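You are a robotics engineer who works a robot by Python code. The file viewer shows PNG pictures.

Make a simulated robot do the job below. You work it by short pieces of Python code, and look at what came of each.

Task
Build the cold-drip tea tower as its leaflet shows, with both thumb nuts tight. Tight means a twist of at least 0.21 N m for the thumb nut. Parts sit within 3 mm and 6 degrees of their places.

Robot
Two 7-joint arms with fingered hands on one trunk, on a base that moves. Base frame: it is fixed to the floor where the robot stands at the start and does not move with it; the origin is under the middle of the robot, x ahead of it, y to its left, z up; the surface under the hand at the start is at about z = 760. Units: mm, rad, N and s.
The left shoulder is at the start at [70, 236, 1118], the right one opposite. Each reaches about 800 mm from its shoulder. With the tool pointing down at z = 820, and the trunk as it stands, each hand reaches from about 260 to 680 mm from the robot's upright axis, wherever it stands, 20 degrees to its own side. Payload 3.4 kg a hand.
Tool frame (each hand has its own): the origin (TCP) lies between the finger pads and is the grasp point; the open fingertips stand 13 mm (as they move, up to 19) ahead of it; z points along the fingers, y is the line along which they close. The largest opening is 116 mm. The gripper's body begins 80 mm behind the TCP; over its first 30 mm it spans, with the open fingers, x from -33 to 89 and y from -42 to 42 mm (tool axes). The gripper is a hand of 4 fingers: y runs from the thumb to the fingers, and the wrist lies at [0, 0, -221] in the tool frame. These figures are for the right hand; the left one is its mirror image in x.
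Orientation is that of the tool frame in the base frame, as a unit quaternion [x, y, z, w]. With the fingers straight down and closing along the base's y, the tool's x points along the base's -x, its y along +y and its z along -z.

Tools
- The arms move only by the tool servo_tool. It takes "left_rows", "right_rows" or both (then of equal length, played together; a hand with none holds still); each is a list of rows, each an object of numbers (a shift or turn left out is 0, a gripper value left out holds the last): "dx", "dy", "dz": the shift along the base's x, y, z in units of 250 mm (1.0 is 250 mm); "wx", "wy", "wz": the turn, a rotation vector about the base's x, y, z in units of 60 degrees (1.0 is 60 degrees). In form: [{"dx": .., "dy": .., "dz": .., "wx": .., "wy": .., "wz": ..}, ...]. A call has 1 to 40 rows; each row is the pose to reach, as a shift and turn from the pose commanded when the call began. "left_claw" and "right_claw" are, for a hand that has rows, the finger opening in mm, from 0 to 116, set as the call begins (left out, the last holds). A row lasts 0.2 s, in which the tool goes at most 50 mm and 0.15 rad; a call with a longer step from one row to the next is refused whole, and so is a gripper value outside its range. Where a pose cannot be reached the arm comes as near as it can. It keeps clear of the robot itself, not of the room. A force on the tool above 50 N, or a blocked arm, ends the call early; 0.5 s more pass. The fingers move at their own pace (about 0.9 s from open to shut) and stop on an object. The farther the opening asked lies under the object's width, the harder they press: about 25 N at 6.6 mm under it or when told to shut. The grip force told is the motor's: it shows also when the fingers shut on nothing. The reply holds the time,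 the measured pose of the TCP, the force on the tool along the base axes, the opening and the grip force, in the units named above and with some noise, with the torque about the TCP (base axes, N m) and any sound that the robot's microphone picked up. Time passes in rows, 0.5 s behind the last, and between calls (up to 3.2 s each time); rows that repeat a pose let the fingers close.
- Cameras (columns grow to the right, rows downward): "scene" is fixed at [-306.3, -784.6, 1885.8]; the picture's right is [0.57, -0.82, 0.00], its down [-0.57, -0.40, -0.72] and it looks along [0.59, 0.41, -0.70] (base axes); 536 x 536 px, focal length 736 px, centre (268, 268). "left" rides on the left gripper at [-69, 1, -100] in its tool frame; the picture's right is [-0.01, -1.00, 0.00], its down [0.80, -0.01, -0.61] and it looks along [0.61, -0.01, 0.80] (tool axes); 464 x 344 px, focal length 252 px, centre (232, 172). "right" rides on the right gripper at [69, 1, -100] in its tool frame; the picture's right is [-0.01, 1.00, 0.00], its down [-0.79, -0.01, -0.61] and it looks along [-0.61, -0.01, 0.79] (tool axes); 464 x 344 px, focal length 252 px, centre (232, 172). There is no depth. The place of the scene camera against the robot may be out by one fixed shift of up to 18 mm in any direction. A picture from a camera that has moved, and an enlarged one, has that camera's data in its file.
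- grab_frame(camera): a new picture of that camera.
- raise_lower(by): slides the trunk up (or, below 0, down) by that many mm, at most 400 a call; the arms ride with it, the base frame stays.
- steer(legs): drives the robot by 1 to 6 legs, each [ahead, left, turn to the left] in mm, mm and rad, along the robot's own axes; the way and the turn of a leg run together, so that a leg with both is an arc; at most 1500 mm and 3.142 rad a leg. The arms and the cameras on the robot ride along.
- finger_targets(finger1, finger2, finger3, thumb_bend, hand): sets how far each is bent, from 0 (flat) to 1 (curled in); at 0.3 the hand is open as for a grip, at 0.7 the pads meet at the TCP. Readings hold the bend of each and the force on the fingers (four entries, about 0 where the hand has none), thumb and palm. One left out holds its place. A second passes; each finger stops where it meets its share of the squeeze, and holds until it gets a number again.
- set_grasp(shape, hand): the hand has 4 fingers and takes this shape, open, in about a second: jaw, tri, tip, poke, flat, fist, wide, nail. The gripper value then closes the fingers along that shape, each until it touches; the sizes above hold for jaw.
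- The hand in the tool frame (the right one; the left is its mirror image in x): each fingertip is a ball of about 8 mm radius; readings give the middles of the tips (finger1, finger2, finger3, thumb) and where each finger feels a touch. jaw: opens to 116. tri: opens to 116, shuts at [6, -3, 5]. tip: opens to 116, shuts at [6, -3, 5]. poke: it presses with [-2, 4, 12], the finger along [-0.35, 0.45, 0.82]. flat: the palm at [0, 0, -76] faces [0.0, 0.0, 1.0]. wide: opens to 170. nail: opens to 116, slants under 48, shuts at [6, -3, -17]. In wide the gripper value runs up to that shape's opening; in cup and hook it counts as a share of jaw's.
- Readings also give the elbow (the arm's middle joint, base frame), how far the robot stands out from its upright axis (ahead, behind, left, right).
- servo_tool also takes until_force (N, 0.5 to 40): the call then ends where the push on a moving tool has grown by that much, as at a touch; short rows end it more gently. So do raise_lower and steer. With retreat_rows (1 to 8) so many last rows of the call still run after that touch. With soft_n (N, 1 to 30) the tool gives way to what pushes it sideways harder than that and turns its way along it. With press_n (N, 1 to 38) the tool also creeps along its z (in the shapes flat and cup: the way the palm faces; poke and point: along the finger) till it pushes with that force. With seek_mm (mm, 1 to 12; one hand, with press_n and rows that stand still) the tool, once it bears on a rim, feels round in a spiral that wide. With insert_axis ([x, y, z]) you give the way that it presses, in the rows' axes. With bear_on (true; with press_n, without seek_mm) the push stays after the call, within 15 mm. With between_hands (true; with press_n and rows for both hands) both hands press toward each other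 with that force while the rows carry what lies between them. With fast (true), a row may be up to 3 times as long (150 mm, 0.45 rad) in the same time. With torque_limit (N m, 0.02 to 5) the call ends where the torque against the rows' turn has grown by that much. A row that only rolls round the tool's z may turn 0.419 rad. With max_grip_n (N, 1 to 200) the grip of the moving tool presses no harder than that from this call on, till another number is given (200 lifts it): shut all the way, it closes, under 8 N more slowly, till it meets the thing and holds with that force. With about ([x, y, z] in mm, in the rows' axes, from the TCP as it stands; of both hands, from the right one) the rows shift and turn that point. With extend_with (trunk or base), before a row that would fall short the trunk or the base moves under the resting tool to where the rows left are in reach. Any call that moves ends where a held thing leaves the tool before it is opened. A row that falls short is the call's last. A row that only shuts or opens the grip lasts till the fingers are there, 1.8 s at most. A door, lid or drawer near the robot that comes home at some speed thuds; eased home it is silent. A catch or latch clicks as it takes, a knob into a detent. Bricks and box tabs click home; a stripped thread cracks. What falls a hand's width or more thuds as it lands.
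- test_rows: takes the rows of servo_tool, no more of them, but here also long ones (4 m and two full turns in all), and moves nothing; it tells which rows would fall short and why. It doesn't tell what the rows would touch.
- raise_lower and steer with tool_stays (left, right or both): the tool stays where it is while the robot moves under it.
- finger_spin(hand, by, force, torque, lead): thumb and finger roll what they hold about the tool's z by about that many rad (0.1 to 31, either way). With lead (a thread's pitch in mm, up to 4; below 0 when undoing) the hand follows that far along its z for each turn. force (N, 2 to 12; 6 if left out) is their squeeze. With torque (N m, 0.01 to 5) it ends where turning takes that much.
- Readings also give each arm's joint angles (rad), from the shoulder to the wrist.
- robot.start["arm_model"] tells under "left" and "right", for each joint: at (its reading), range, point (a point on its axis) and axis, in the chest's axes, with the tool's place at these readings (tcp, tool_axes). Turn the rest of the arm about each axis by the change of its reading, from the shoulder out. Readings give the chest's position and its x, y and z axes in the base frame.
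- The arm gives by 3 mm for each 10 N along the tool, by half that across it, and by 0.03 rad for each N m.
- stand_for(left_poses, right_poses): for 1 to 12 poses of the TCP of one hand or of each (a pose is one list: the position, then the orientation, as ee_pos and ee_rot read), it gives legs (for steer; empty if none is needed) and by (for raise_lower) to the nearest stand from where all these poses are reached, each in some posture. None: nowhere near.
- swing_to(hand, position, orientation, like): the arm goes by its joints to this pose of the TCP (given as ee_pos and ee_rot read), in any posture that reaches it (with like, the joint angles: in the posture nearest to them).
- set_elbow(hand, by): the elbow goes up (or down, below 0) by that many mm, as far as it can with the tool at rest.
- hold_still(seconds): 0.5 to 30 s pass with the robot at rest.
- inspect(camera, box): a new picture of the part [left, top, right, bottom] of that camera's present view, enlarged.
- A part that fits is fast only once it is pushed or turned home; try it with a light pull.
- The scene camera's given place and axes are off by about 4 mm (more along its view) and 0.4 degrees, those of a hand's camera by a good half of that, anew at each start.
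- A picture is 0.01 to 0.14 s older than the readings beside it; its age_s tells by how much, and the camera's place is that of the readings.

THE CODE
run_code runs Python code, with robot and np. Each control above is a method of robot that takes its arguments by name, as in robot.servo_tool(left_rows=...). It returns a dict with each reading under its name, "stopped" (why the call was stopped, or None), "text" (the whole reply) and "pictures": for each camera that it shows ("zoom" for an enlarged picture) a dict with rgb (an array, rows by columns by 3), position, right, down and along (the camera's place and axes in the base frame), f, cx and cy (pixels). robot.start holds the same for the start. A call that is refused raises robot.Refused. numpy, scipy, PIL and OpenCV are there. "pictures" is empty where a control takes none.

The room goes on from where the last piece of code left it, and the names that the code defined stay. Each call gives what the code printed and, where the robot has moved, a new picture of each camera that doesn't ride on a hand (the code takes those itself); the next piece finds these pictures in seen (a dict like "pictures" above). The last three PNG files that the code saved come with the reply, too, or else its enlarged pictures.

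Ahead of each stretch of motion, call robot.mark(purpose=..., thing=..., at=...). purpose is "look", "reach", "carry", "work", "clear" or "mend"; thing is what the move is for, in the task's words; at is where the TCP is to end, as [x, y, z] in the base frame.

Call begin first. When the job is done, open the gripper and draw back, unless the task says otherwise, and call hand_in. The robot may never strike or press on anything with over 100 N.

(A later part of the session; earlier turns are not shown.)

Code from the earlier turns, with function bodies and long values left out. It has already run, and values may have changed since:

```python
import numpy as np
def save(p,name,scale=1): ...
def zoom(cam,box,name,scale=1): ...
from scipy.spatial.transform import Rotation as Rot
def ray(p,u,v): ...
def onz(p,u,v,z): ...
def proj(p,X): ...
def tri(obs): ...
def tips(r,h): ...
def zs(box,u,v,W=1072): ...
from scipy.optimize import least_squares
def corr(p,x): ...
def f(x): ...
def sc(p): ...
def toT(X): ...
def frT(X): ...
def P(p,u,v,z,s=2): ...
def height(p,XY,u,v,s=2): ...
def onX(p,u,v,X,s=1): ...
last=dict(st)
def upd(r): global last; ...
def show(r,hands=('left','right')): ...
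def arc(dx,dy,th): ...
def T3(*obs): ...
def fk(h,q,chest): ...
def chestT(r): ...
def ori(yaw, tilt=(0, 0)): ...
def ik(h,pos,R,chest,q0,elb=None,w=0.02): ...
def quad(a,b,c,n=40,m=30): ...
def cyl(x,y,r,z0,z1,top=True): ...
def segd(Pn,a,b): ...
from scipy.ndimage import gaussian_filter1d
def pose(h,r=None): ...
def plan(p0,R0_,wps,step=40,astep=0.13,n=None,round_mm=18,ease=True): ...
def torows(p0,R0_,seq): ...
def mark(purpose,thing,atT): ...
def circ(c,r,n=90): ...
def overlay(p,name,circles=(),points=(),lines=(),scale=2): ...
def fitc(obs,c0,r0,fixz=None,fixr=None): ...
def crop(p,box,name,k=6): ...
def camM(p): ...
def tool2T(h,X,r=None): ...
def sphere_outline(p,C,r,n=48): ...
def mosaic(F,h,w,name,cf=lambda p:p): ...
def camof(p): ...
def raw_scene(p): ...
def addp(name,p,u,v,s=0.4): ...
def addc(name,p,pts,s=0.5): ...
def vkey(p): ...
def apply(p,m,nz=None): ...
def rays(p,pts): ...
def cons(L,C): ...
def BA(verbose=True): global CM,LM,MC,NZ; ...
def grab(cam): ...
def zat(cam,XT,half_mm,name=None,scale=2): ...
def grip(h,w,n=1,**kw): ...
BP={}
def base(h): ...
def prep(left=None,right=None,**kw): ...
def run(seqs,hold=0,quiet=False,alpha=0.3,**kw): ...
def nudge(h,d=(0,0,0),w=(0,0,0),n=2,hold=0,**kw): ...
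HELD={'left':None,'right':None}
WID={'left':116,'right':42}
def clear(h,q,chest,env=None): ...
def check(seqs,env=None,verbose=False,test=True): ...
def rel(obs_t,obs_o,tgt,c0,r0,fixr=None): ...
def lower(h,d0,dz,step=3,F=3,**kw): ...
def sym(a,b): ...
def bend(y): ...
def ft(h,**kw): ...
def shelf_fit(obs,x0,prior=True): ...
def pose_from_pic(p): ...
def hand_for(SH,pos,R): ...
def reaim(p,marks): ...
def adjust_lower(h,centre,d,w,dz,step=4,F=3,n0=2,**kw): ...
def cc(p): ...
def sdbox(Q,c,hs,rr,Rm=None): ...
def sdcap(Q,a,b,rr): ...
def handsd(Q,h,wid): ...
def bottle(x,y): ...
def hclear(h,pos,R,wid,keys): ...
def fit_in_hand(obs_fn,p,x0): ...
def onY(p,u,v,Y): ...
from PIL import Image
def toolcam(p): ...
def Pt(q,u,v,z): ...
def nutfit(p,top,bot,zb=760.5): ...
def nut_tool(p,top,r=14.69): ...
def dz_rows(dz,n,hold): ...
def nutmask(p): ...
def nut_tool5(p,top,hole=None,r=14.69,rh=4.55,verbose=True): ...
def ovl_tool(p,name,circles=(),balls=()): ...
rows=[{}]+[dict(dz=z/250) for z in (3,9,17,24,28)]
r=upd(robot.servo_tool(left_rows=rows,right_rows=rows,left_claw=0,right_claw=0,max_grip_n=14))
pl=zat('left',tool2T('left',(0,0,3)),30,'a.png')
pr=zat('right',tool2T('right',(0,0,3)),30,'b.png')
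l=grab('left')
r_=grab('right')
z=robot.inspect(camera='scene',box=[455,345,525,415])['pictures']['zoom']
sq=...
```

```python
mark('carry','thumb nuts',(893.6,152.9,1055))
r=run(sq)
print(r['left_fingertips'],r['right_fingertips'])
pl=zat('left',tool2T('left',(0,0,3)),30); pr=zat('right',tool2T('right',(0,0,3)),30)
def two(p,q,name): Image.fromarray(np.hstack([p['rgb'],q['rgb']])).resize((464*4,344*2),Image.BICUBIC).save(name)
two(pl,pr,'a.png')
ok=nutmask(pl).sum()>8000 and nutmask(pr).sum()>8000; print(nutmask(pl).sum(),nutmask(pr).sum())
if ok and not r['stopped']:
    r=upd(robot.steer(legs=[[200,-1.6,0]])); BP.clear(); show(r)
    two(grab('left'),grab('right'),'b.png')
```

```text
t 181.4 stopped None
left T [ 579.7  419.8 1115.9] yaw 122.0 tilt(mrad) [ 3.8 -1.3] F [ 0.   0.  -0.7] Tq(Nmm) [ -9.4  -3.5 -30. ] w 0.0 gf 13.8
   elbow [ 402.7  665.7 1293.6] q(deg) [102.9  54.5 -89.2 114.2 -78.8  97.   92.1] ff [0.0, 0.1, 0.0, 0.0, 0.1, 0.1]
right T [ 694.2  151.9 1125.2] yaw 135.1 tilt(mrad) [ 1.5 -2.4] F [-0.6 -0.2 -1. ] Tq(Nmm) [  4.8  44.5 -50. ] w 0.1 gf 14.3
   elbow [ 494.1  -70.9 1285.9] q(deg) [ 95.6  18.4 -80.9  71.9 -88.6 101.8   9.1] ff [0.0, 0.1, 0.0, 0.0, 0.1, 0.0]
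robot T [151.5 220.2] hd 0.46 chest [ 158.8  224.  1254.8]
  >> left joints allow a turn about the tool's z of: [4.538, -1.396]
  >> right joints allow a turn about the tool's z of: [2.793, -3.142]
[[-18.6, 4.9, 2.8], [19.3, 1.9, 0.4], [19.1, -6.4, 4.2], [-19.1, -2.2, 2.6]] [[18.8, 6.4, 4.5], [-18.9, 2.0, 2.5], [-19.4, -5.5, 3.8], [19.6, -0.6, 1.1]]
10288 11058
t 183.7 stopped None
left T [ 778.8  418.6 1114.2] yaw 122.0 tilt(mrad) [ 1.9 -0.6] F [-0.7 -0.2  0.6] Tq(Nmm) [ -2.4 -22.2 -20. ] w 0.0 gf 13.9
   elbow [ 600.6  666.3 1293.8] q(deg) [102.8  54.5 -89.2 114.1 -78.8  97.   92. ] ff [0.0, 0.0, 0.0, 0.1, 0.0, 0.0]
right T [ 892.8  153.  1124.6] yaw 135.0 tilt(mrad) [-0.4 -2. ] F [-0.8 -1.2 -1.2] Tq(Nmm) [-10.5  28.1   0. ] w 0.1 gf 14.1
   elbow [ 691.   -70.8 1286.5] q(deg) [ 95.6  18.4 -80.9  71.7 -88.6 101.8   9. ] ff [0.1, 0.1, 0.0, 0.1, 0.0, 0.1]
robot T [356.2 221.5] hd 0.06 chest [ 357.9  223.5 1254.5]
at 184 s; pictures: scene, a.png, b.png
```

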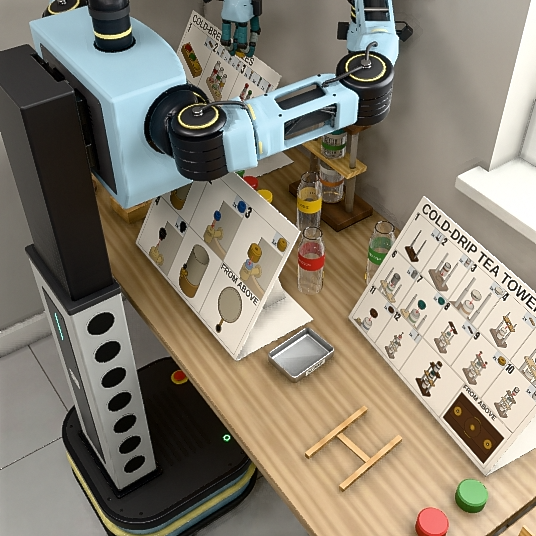

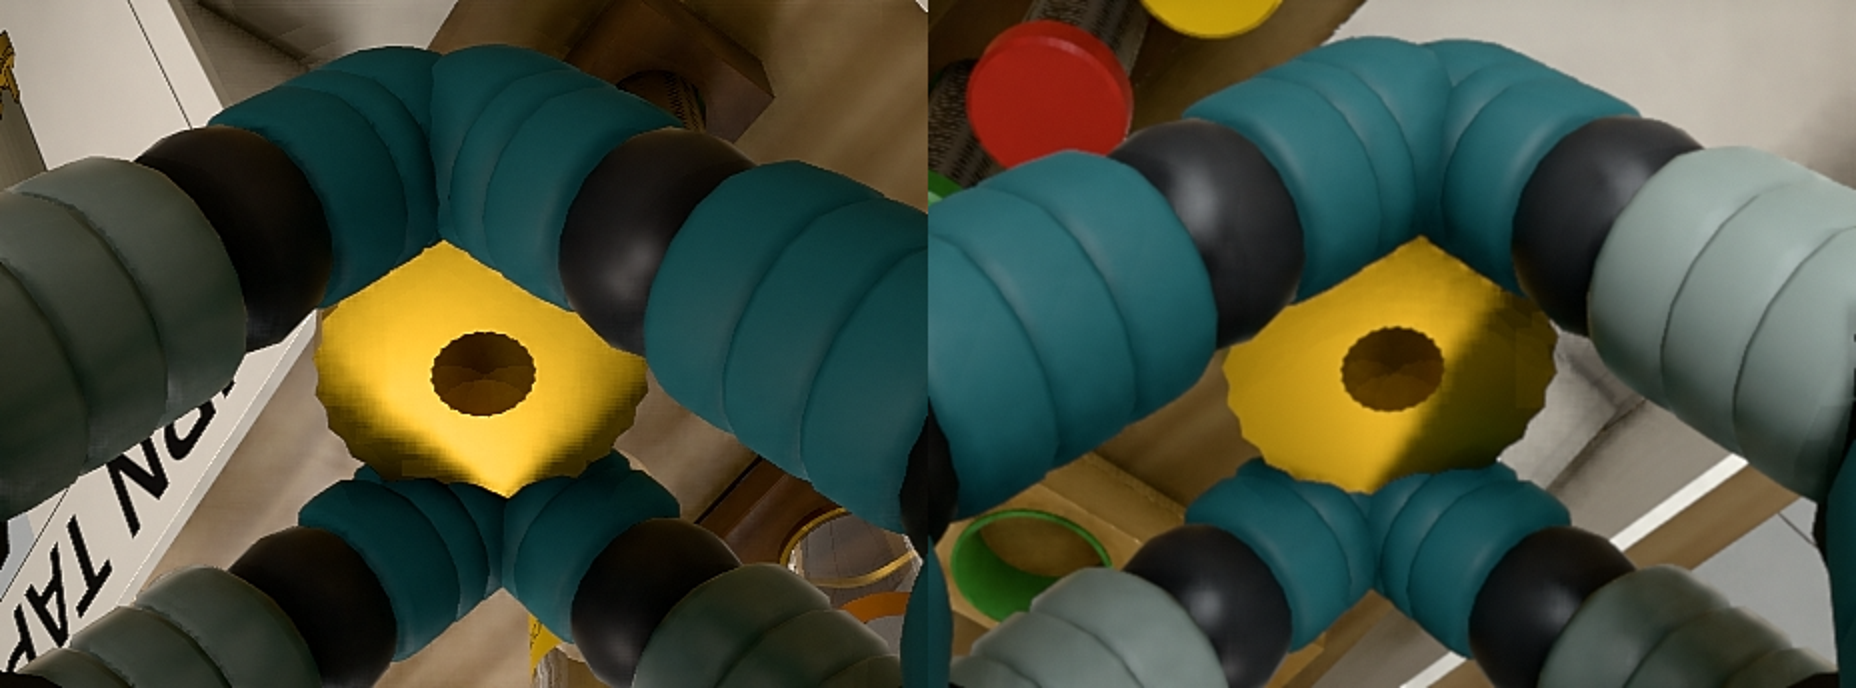

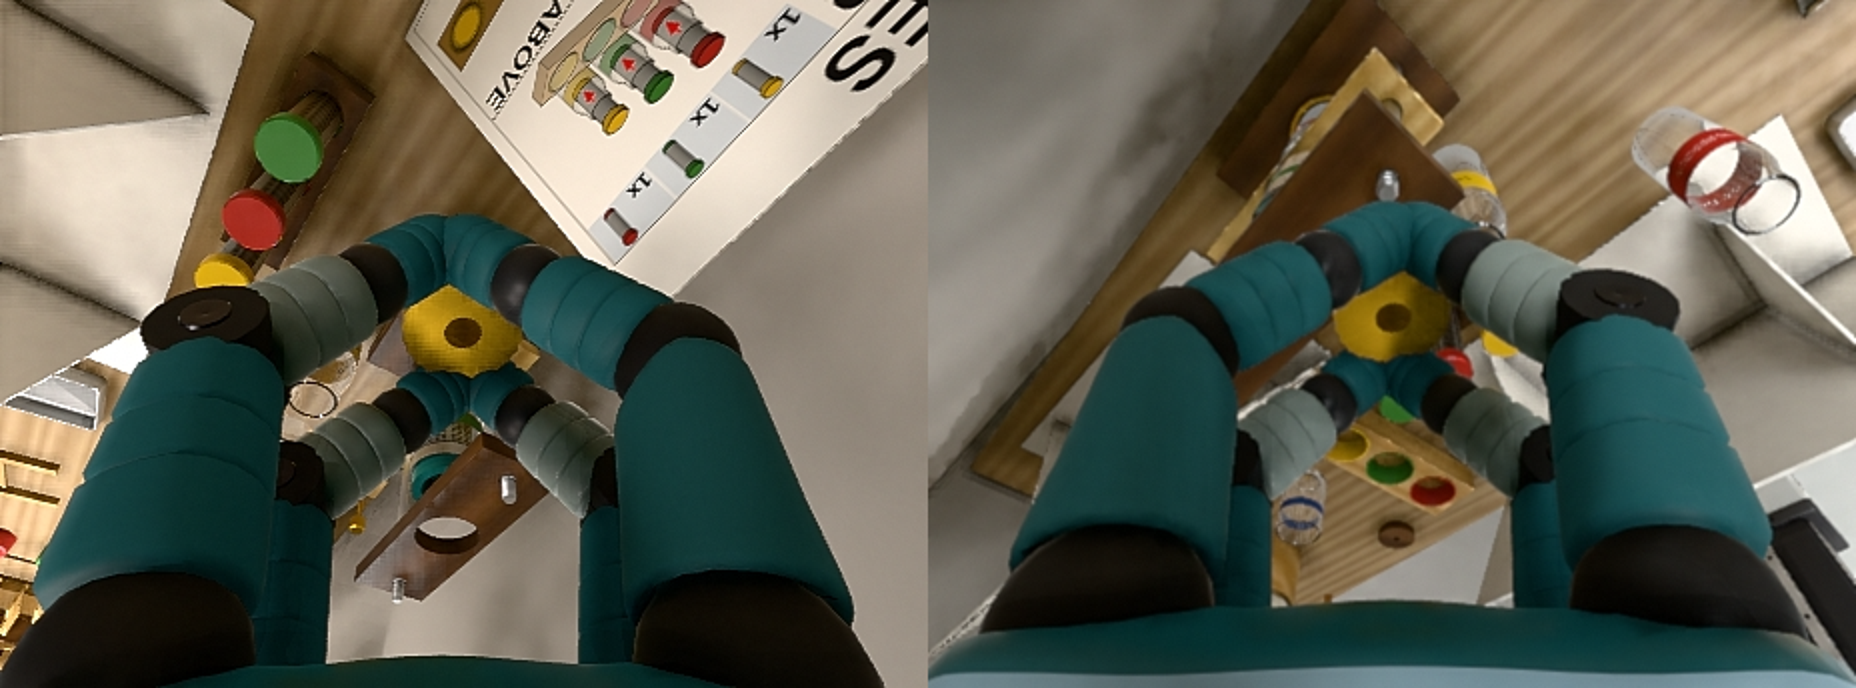

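```python
print(last['left_fingertips'],last['right_fingertips'])
pa=zat('right',(893.6,152.9,1034),48,'a.png')
pl=zat('left',tool2T('left',(0,0,-1)),22); pr=zat('right',tool2T('right',(0,0,-1)),22); two(pl,pr,'b.png')
pc=zat('left',(893.6,152.9,1040),32,'c.png')
```

```text
[[-18.6, 4.9, 2.8], [19.3, 1.9, 0.4], [19.1, -6.4, 4.2], [-19.1, -2.2, 2.6]] [[18.8, 6.4, 4.5], [-18.9, 2.0, 2.5], [-19.4, -5.5, 3.8], [19.6, -0.6, 1.1]]
at 184 s; pictures: a.png, b.png, c.png
```

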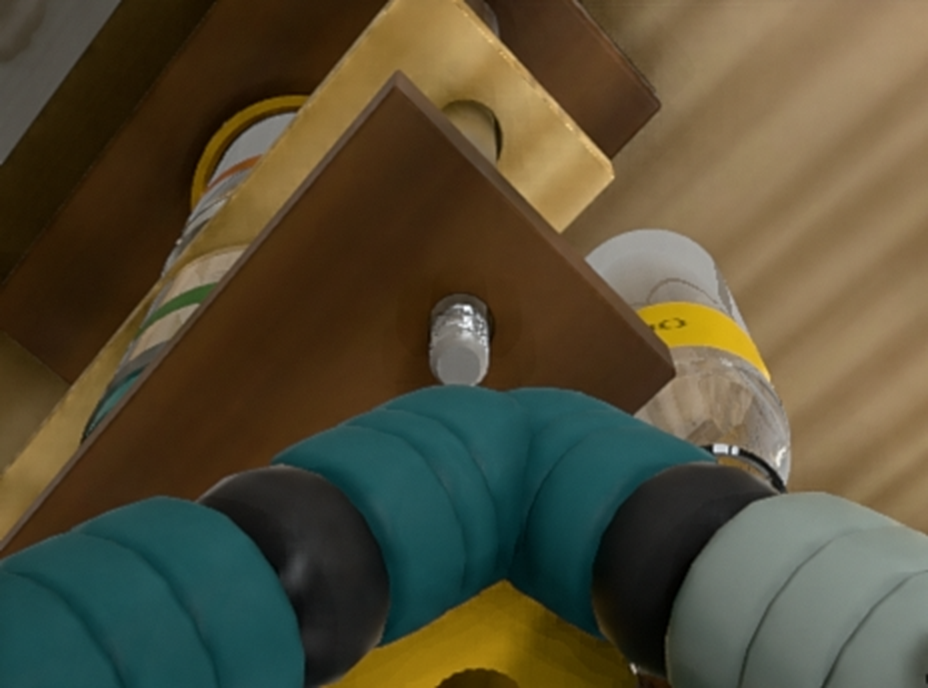

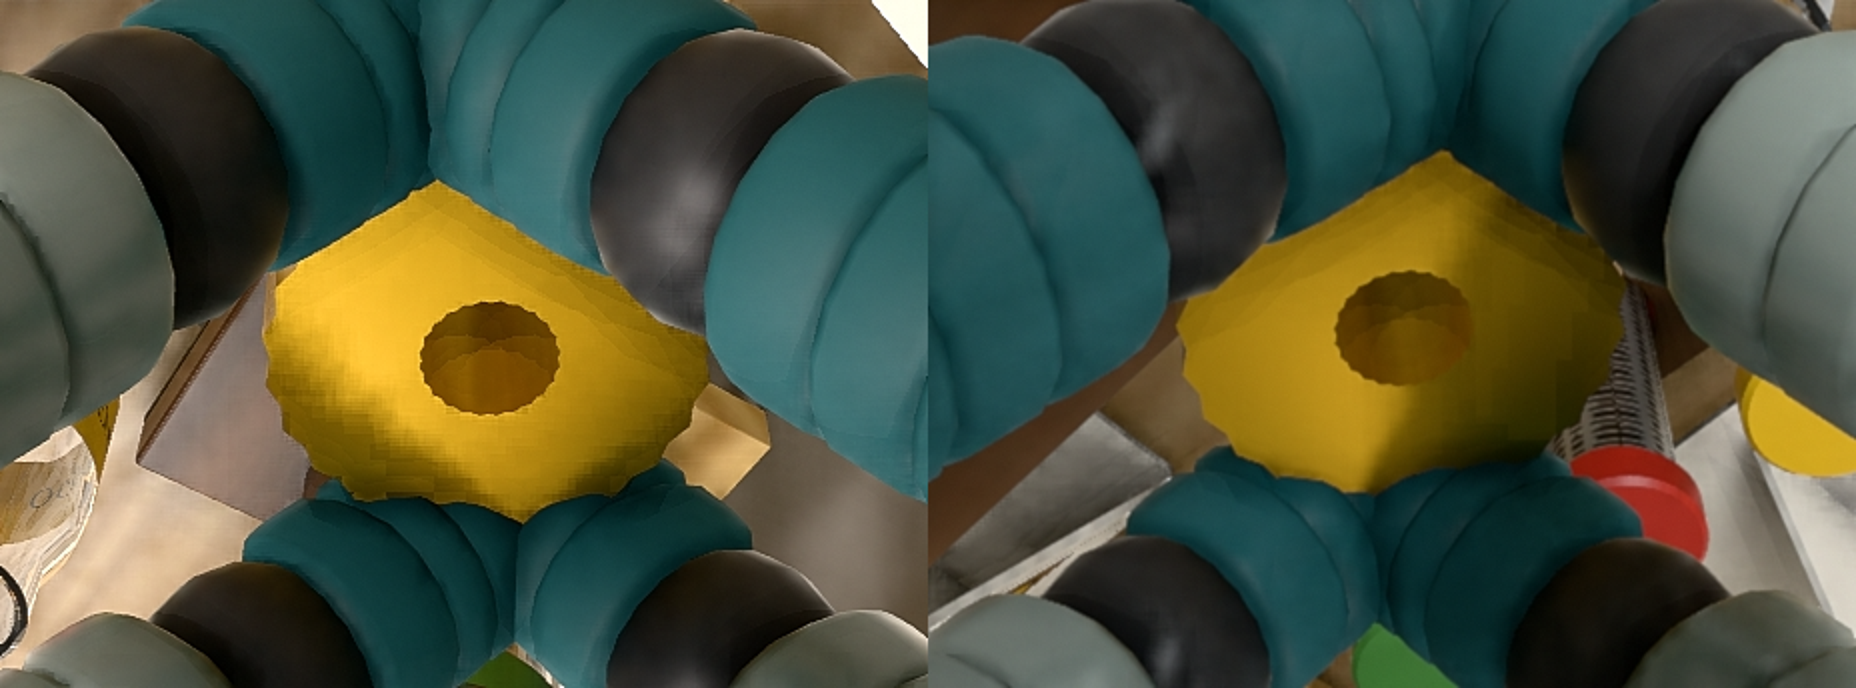

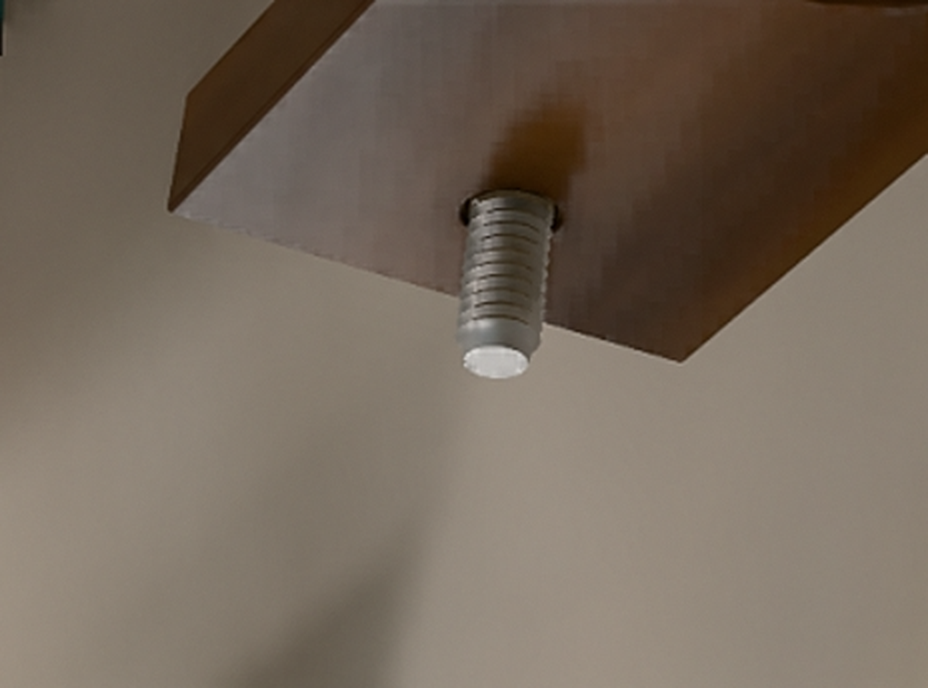

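```python
RNUT=14.25; RH=4.41
def holepts(p,c0,n=48):
    """edge points of the dark hole in a zoom picture (2x px), searched radially from c0"""
    from scipy.ndimage import map_coordinates,gaussian_filter
    g=gaussian_filter(np.log(p['rgb'][...,1].astype(float)+8),0.7); out=[]
    q=toolcam(p); pr_=proj(q,np.array([[0,0,-1],[0,RH,-1],[RH,0,-1]]))*2; a_=np.linalg.norm(pr_[1]-pr_[0]); b_=np.linalg.norm(pr_[2]-pr_[0])
    for t in np.linspace(0,2*np.pi,n,endpoint=False):
        s=np.linspace(0.75,1.25,81); u=c0[0]+a_*s*np.cos(t); v=c0[1]+b_*s*np.sin(t)
        pf=map_coordinates(g,[v/2-0.5,u/2-0.5],order=1); d=np.gradient(gaussian_filter1d(pf,1.5)); k=np.argmax(d)
        if d[k]>0.008: out.append((u[k],v[k]))
    return out
hr=holepts(pr,(476,328)); hl=holepts(pl,(490,358)); print(len(hr),len(hl))
xr_=nut_tool5(pr,[(248,325),(255,371),(275,415),(305,452),(697,293),(692,341),(672,388),(650,423)],hr,r=RNUT,rh=RH)
xl_=nut_tool5(pl,[(263,335),(266,382),(283,426),(313,466),(708,382),(691,428),(662,462)],hl,r=RNUT,rh=RH)
q=cc(pa); print('tip',P(q,461,364,1041.4),'corners',P(q,396,87,1026.5),P(q,676,375,1026.5))
q2=cc(pc); print('tip L view',P(q2,496,361,1041.4),P(q2,170,211,1026.5),P(q2,683,362,1026.5))
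print(T3((q,461,364),(q2,496,361)),T3((q,676,375),(q2,170,211)),T3((q,396,87),(q2,683,362)))
qt=toolcam(pa); print('tool',Pt(qt,461,364,pose('right')[0][2]-1041.4))
```

```text
42 48
right top [0.63, 0.34, -1.25] tilt deg [-0.2, -6.7] rh 4.35 rms 0.05
left top [-0.11, -1.68, -1.67] tilt deg [0.5, 2.3] rh 4.37 rms 0.06
tip [ 894.2  153.4 1041.4] corners [ 922.1  137.  1026.5] [ 866.8  136.6 1026.5]
tip L view [ 893.9  155.3 1041.4] [ 867.5  136.3 1026.5] [ 922.9  136.7 1026.5]
(array([ 894.3,  153.7, 1040.7]), array([0.3, 0.3])) (array([ 867.1,  136.6, 1026.8]), array([0.3, 0.3])) (array([ 922.4,  137.1, 1026.8]), array([0.3, 0.3]))
tool [-0.4 -1.5 83.2]
at 184 s; pictures: none, as the robot has not moved
```

```python
pr=zat('right',tool2T('right',(0,0,-1)),14,'a.png'); pl=zat('left',tool2T('left',(0,-1.5,-1)),14,'b.png')
```

```text
at 184 s; pictures: a.png, b.png
```

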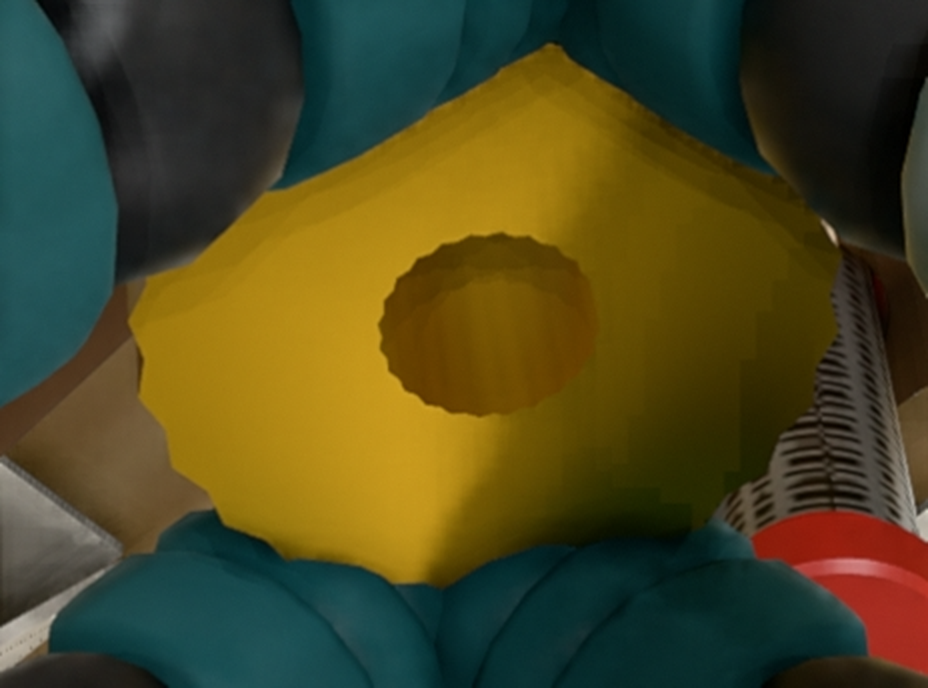

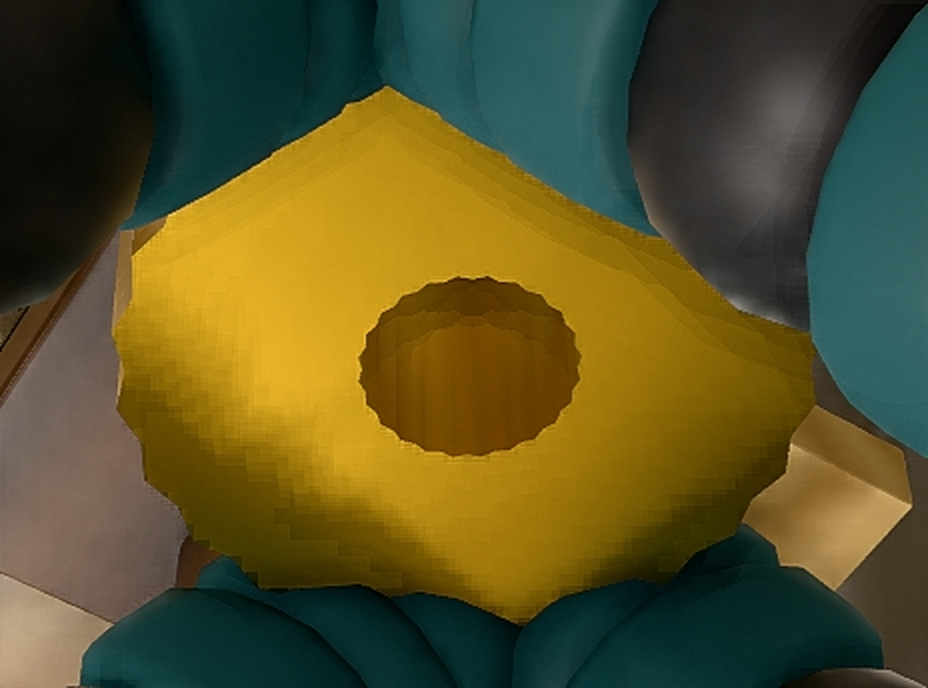

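```python
def nut6(p,rim,hole,x0=(0,0,-1)):
    q=toolcam(p); k=np.arange(24)*np.pi/12
    def model(x):
        R=Rot.from_rotvec([x[3],x[4],0])*Rot.from_euler('z',x[5])
        A=R.apply(np.c_[np.cos(k),np.sin(k),0*k]); return proj(q,x[:3]+RNUT*A)*2,proj(q,x[:3]+x[6]*A)*2,R
    def f(x):
        a,b,_=model(x); e=[]
        for pts,m in ((rim,a),(hole,b)):
            for u in pts: d=m-np.array(u); e+=list(d[np.argmin(np.hypot(*d.T))])
        return e+[(x[6]-RH)*0.1]
    best=min((least_squares(f,[*x0,0,0,ph,RH],loss='soft_l1',f_scale=2) for ph in np.linspace(0,np.pi/12,6)),key=lambda s:s.cost)
    x=best.x; n=model(x)[2].apply([0,0,1]); print(p['cam'],'top',np.round(x[:3],2).tolist(),'axis deg',np.round(np.degrees(n[:2]),1).tolist(),'phase %.1f rh %.2f rms %.1f px'%(np.degrees(x[5])%15,x[6],np.sqrt(np.mean(best.fun**2))))
    return x[:3],n
cr,nr=nut6(pr,[(129,322),(139,397),(173,467),(223,523),(841,259),(837,336),(812,410),(770,473)],[(378,325),(381,349),(389,372),(405,391),(425,406),(450,414),(478,417),(506,414),(473,235),(501,232),(529,235),(445,243),(418,259),(397,278),(383,301)],(0.6,0.3,-1.2))
cl,nl=nut6(pl,[(133,256),(114,331),(116,407),(146,480),(194,540),(816,403),(788,475)],[(359,380),(358,355),(368,332),(382,312),(404,295),(430,283),(459,277),(488,277),(517,283),(543,294),(564,311),(577,332),(582,355),(579,379),(570,403),(553,424),(531,440),(507,451),(480,457),(452,456),(426,451),(402,440),(381,423),(366,403)],(-0.1,-1.7,-1.7))
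```

```text
right top [0.95, 0.35, -1.68] axis deg [0.3, -6.1] phase 6.0 rh 4.47 rms 1.2 px
left top [-0.26, -1.69, -1.85] axis deg [0.6, 2.8] phase 8.6 rh 4.47 rms 1.2 px
at 184 s; pictures: none, as the robot has not moved
```

```python
def level_R(R,n):
    """turn the tool so that the tool-frame axis n points straight down"""
    a=R.apply(n); b=np.array([0,0,-1.]); v=np.cross(a,b); return Rot.from_rotvec(v/np.linalg.norm(v)*np.arcsin(np.linalg.norm(v)))*R
SR=np.array([894.2,153.5,1041.0])
R1=level_R(ori(135),nr); botR=cr+nr*14.2; print(botR)
tgt=SR+[0,0,6]-R1.apply(botR); print(tgt)
sq=prep(right=[(tgt+[0,0,20],R1),(tgt,R1)],step=18,round_mm=5)
check(sq)
r=run(sq); print(r['right_fingertips'])
pa=zat('right',tool2T('right',(15,0,25)),60,'a.png'); pr=zat('right',tool2T('right',(0,0,-1)),14,'b.png'); pc=zat('left',(893.6,152.9,1045),36,'c.png')
```

```text
[ 1.  -1.2 12.4]
[ 893.6  154.3 1059.5]
right 6 rows; min clear [((4, 'held0', 'posts'), 5, np.float64(0.0)), ((8, 'held0', 'posts'), 4, np.float64(0.0)), ((17, 'cam', 'wall'), 3, np.float64(0.0))] max err 0.0 end q [ 91.  14. -85.  65. -91. 101.   7.] elbow [ 700.  -48. 1257.]
test: ['every row is in reach']
t 185.4 stopped None
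right T [ 892.9  152.4 1060.5] yaw 135.1 tilt(mrad) [-78.7 -70.8] F [-0.7  0.4 -0.6] Tq(Nmm) [ 25.7 -11.8 -20. ] w 0.1 gf 13.9
   elbow [ 695.5  -53.4 1256.9] q(deg) [ 90.6  14.2 -85.4  65.6 -90.6 100.4   6.5] ff [0.0, 0.0, 0.1, 0.1, 0.0, 0.0]
robot T [356.2 221.5] hd 0.06 chest [ 356.4  223.9 1253.3]
  >> right joints allow a turn about the tool's z of: [2.793, -2.967]
[[18.8, 6.4, 4.5], [-18.9, 2.0, 2.5], [-19.4, -5.5, 3.8], [19.6, -0.6, 1.1]]
at 185 s; pictures: scene, a.png, b.png, c.png
```

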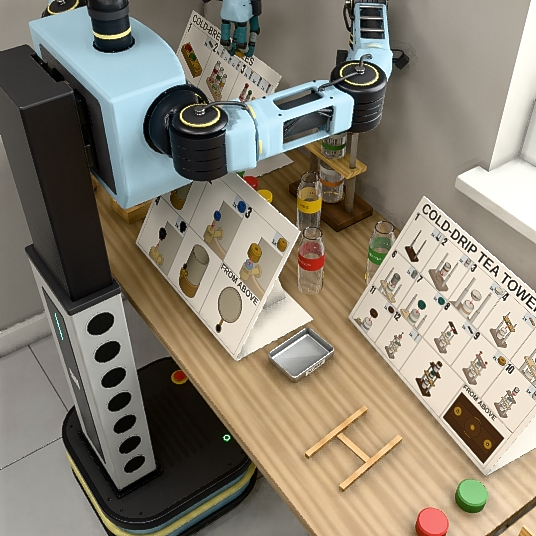

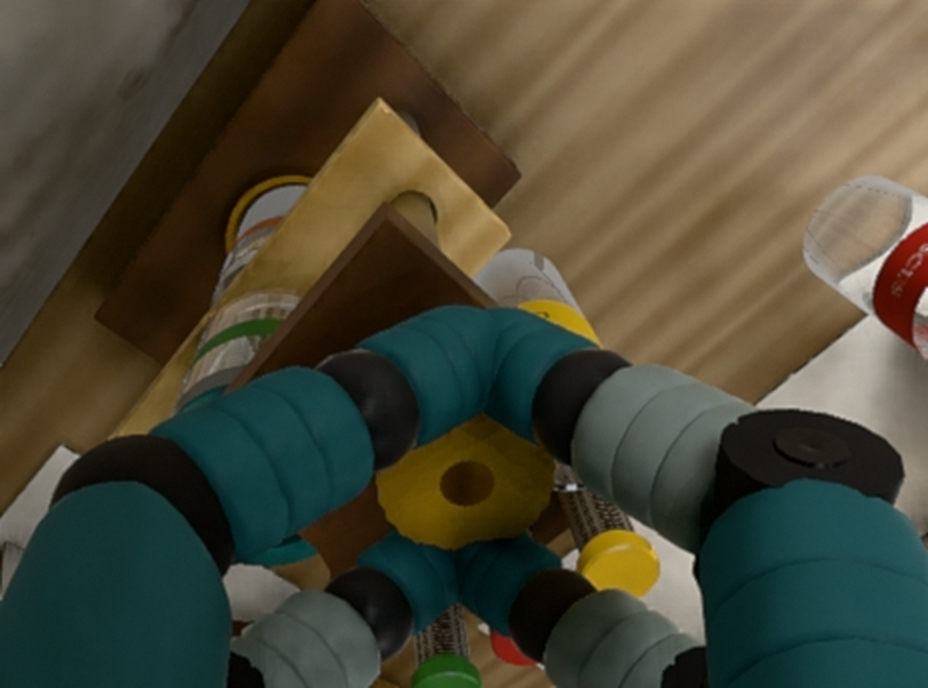

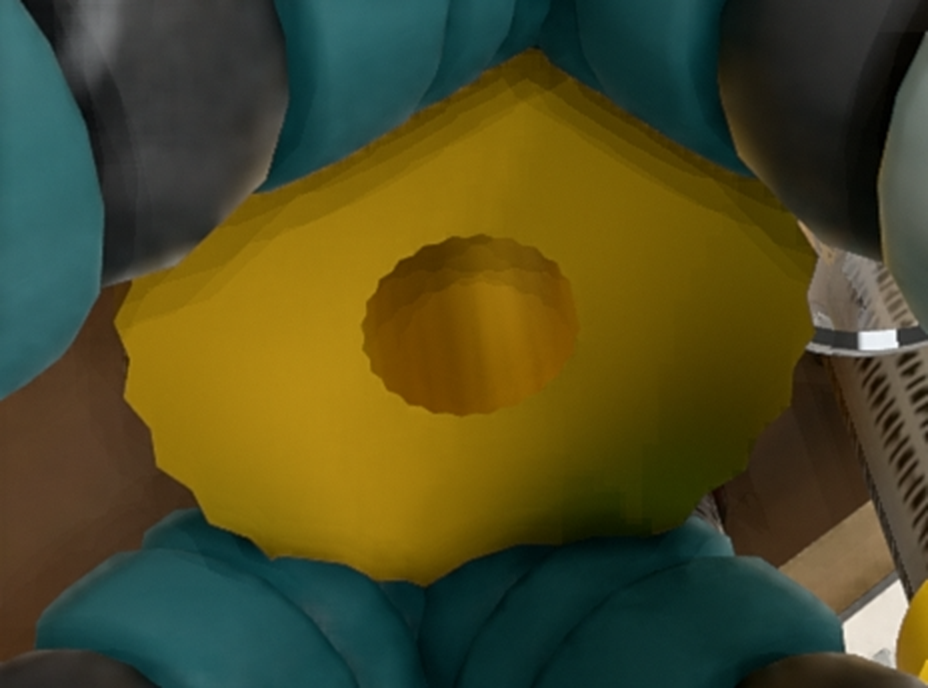

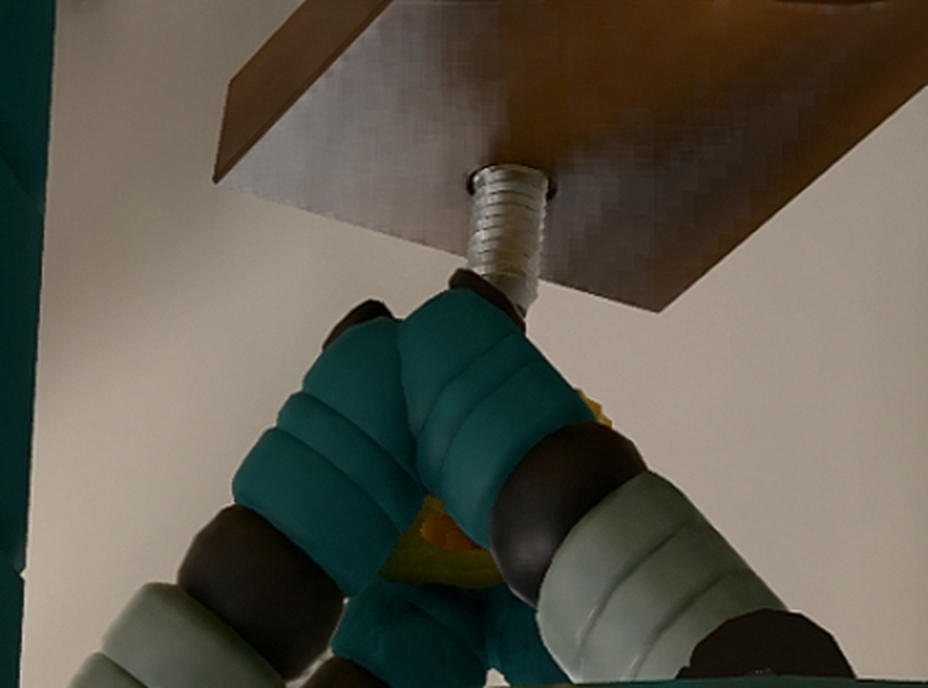

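```python
cr,nr=nut6(pr,[(114,322),(123,396),(157,465),(207,521),(818,259),(815,336),(791,409),(747,471)],[(361,325),(364,348),(372,371),(388,390),(408,404),(433,413),(460,416),(488,413),(455,237),(483,234),(511,237),(427,245),(401,260),(380,279),(367,302)],(0.6,0.3,-1.2))
pa=zat('right',(918,140,1026.5),20,'a.png'); pc=zat('left',(893.6,152.9,1050),24,'c.png')
```

```text
right top [1.23, 0.34, -2.07] axis deg [0.5, -6.2] phase 6.1 rh 4.44 rms 1.0 px
at 185 s; pictures: a.png, c.png
```

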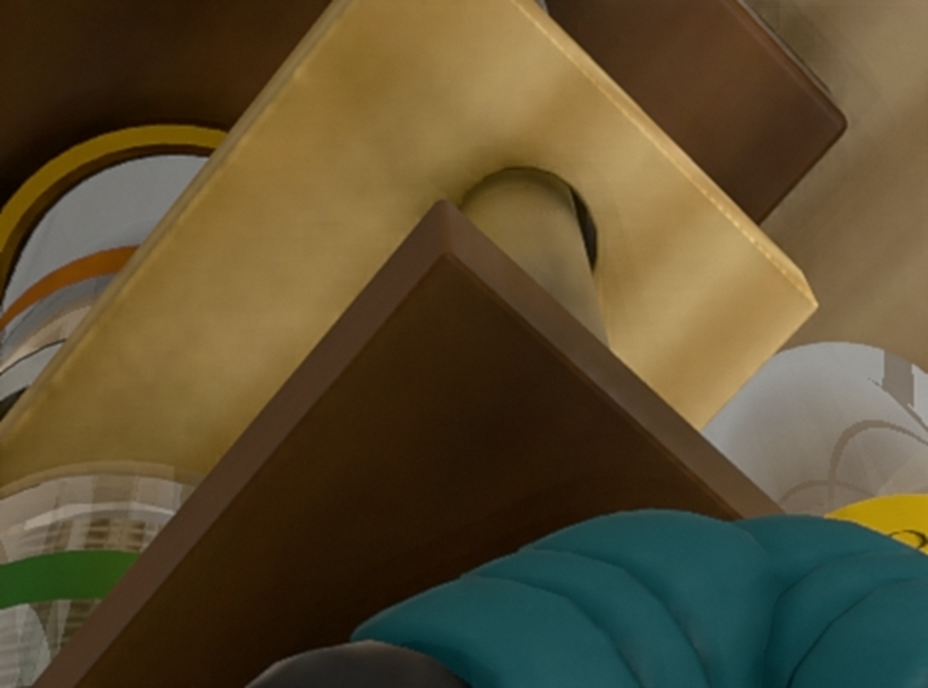

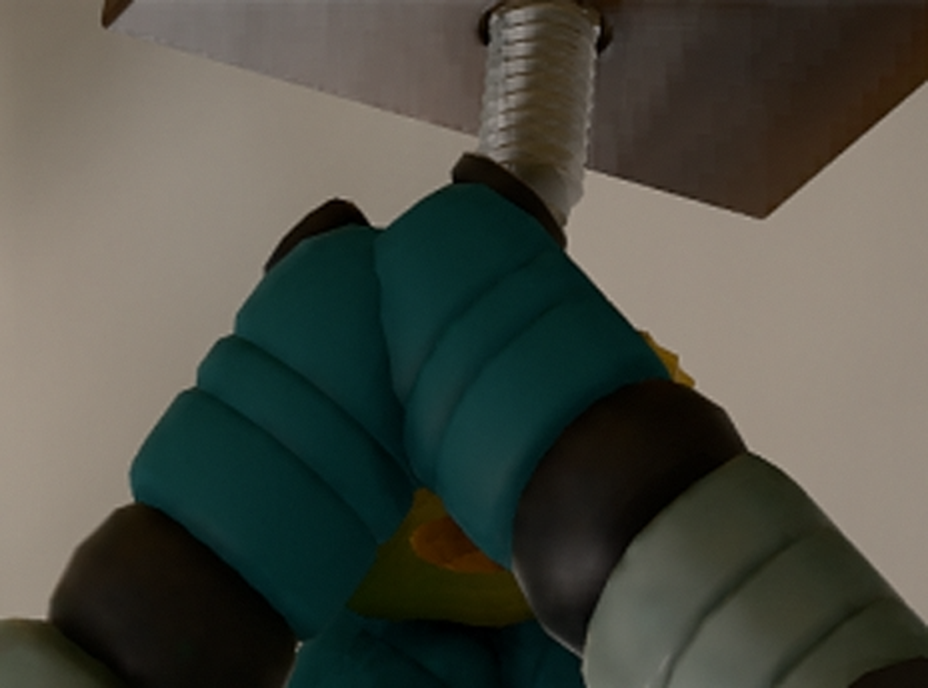

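```python
def relT(p,u,v,z,Rh=None,zt=None):
    """point at height z seen at (u,v), relative to the TCP, in table axes"""
    h=p['cam']; q=toolcam(p); R=Rh if Rh is not None else pose(h,p['rd'])[1]; zt=zt if zt is not None else pose(h,p['rd'])[0][2]
    o,d=ray(q,u/2,v/2); o=R.apply(o); d=R.apply(d); return o+d*((z-zt-o[2])/d[2])
Rm=pose('right')[1]
c=relT(pa,449,256,1026.6); st=c+[-28.0,16.5,14.6]; nb=Rm.apply(cr+nr*14.2); nt=Rm.apply(cr)
print('stud rel',st,'nut bottom rel',nb,'top',nt,'-> move',st-nb)
q2=reaim(pc,[((867.1,136.6,1026.8),106,27),((922.4,137.1,1026.8),764,218)])
print('stud base',P(q2,545,30,1026.8))
for zt in (1061.5,1062.5,1063.5): print(zt,P(q2,474,544,zt))
print(tool2T('right',cr))
```

```text
stud rel [  0.9   1.  -19.3] nut bottom rel [  0.9  -1.  -12.1] top [ 0.8 -1.   2.1] -> move [ 0.1  1.9 -7.2]
reaim [[-0.8, -0.3, -0.0], [-0.7, -0.4, 0.1]]
stud base [ 894.6  153.3 1026.8]
1061.5 [ 894.3  150.8 1061.5]
1062.5 [ 893.3  153.  1062.5]
1063.5 [ 892.2  155.2 1063.5]
[ 893.7  151.4 1062.6]
at 185 s; pictures: none, as the robot has not moved
```

```python
r=lower('right',(0.1,1.7),13,step=2,F=2); print(r['right_fingertips'])
pa=zat('right',(918,140,1026.5),20,'a.png'); pr=zat('right',tool2T('right',(0,0,-1)),14,'b.png'); pc=zat('left',(893.6,152.9,1042),24,'c.png')
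```

```text
t 187.2 stopped None
right T [ 894.   154.3 1049.4] yaw 135.1 tilt(mrad) [-78.7 -70.8] F [ 1.6 -1.4 -0.1] Tq(Nmm) [-31.6  -1.1 -10. ] w 0.1 gf 14.3
   elbow [ 695.6  -52.  1256. ] q(deg) [ 89.4  13.7 -86.   65.3 -91.3  99.1   6.7] ff [0.0, 0.0, 0.0, 0.1, 0.0, 0.0]
robot T [356.3 221.4] hd 0.06 chest [ 356.5  223.5 1253.3]
  >> right joints allow a turn about the tool's z of: [2.793, -2.967]
[[18.8, 6.4, 4.5], [-18.9, 2.0, 2.5], [-19.4, -5.5, 3.8], [19.6, -0.6, 1.1]]
at 187 s; pictures: scene, a.png, b.png, c.png
```

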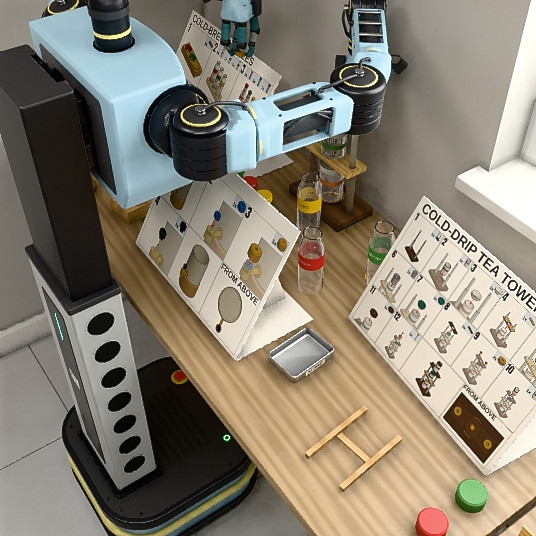

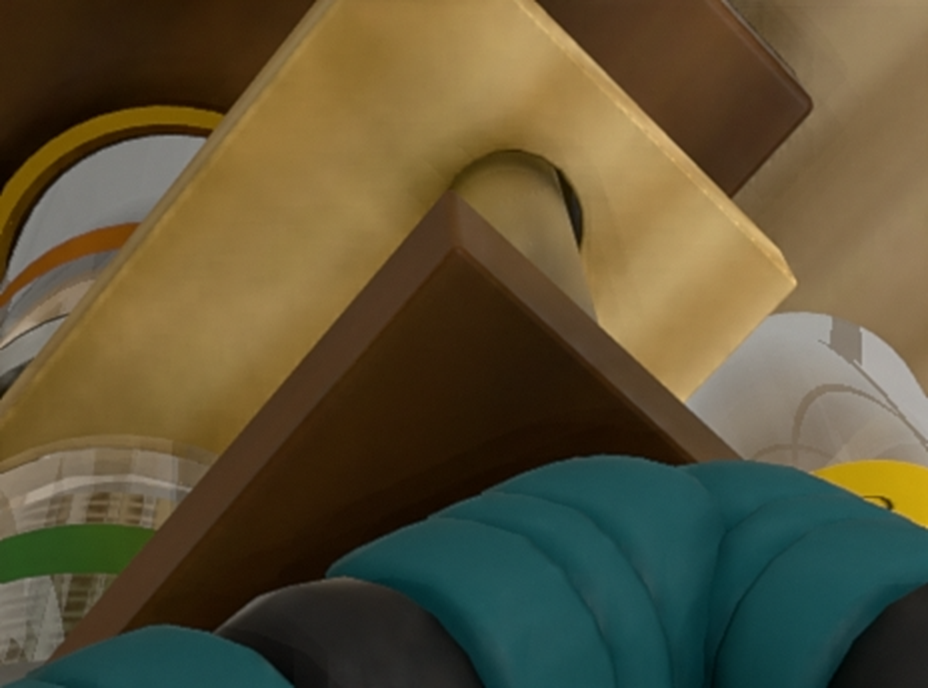

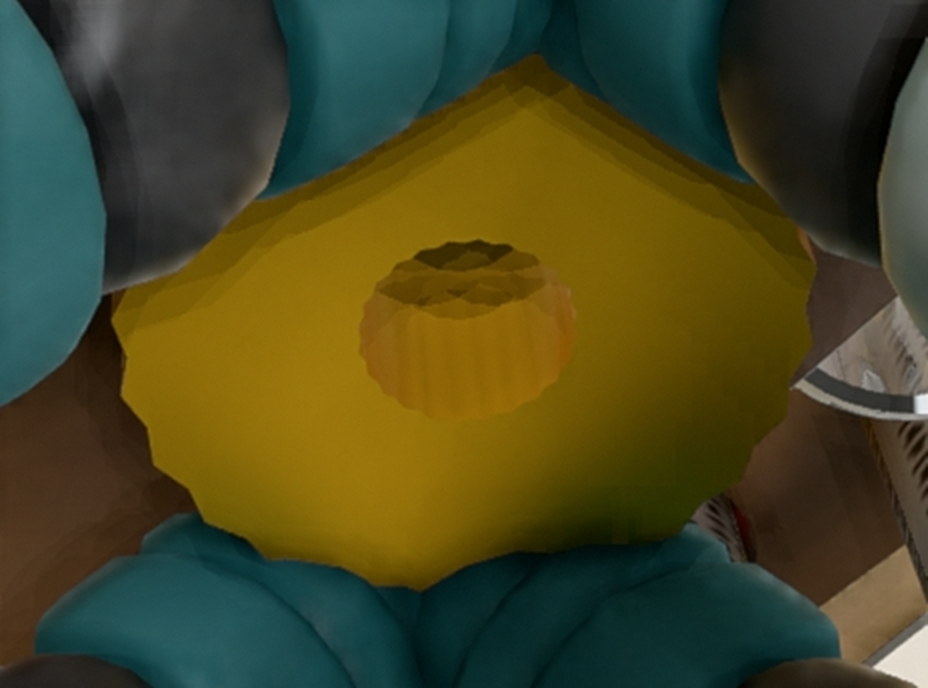

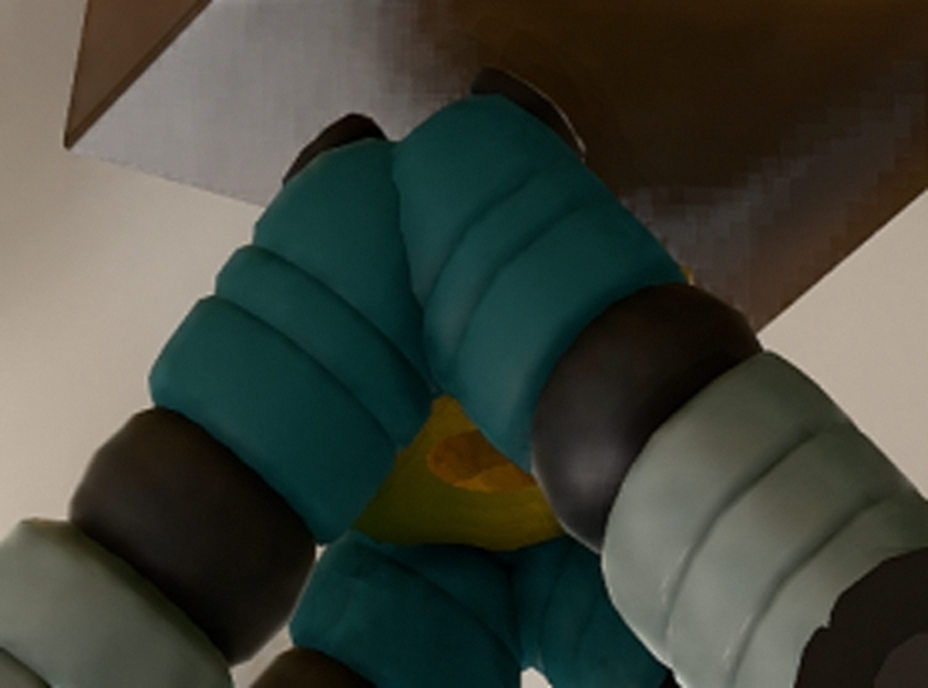

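```python
cr,nr=nut6(pr,[(110,320),(120,395),(155,464),(204,520),(816,266),(813,341),(789,413),(742,478)],[],(0.6,0.3,-1.2))
Rm=pose('right')[1]
c=relT(pa,459,252,1026.6); st=c+[-28.0,16.5,14.6]; nb=Rm.apply(cr+nr*14.2)
print('stud rel',st,'nut bottom rel',nb,'-> move',st-nb)
mark('work','right thumb nut',(894,153.5,1040))
r=lower('right',(0.3,-0.3),5,step=1.5,F=2); print(r['right_fingertips'])
pr=zat('right',tool2T('right',(0,0,-1)),14,'b.png'); pc=zat('left',(893.6,152.9,1042),24,'c.png')
```

```text
right top [1.39, 0.14, -2.12] axis deg [0.9, -4.3] phase 5.5 rh 4.41 rms 0.7 px
stud rel [ 0.3 -1.6 -8.2] nut bottom rel [  0.9  -1.3 -12.1] -> move [-0.5 -0.2  3.9]
t 188.4 stopped stopped in row 3 (right hand): the force on the tool changed by as much as was asked; the commanded pose now lies on the row's line, as far along as the tool got
right T [ 894.4  154.2 1045.7] yaw 135.1 tilt(mrad) [-78.7 -70.8] F [-0.6 -0.4 -1.4] Tq(Nmm) [ -7.   18.7 -20. ] w 0.1 gf 13.5
   elbow [ 696.1  -49.9 1251.1] q(deg) [ 89.2  13.9 -86.1  65.5 -91.4  98.9   6.7] ff [0.0, 0.0, 0.0, 0.0, 0.0, 0.1]
robot T [356.2 221.5] hd 0.06 chest [ 356.5  223.4 1253.3]
  >> right joints allow a turn about the tool's z of: [2.793, -2.967]
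  >> stopped in row 3 (right hand): the force on the tool changed by as much as was asked; the commanded pose now lies on the row's line, as far along as the tool got
[[18.8, 6.4, 4.5], [-18.9, 2.0, 2.5], [-19.4, -5.5, 3.8], [19.6, -0.6, 1.1]]
at 188 s; pictures: scene, b.png, c.png
```

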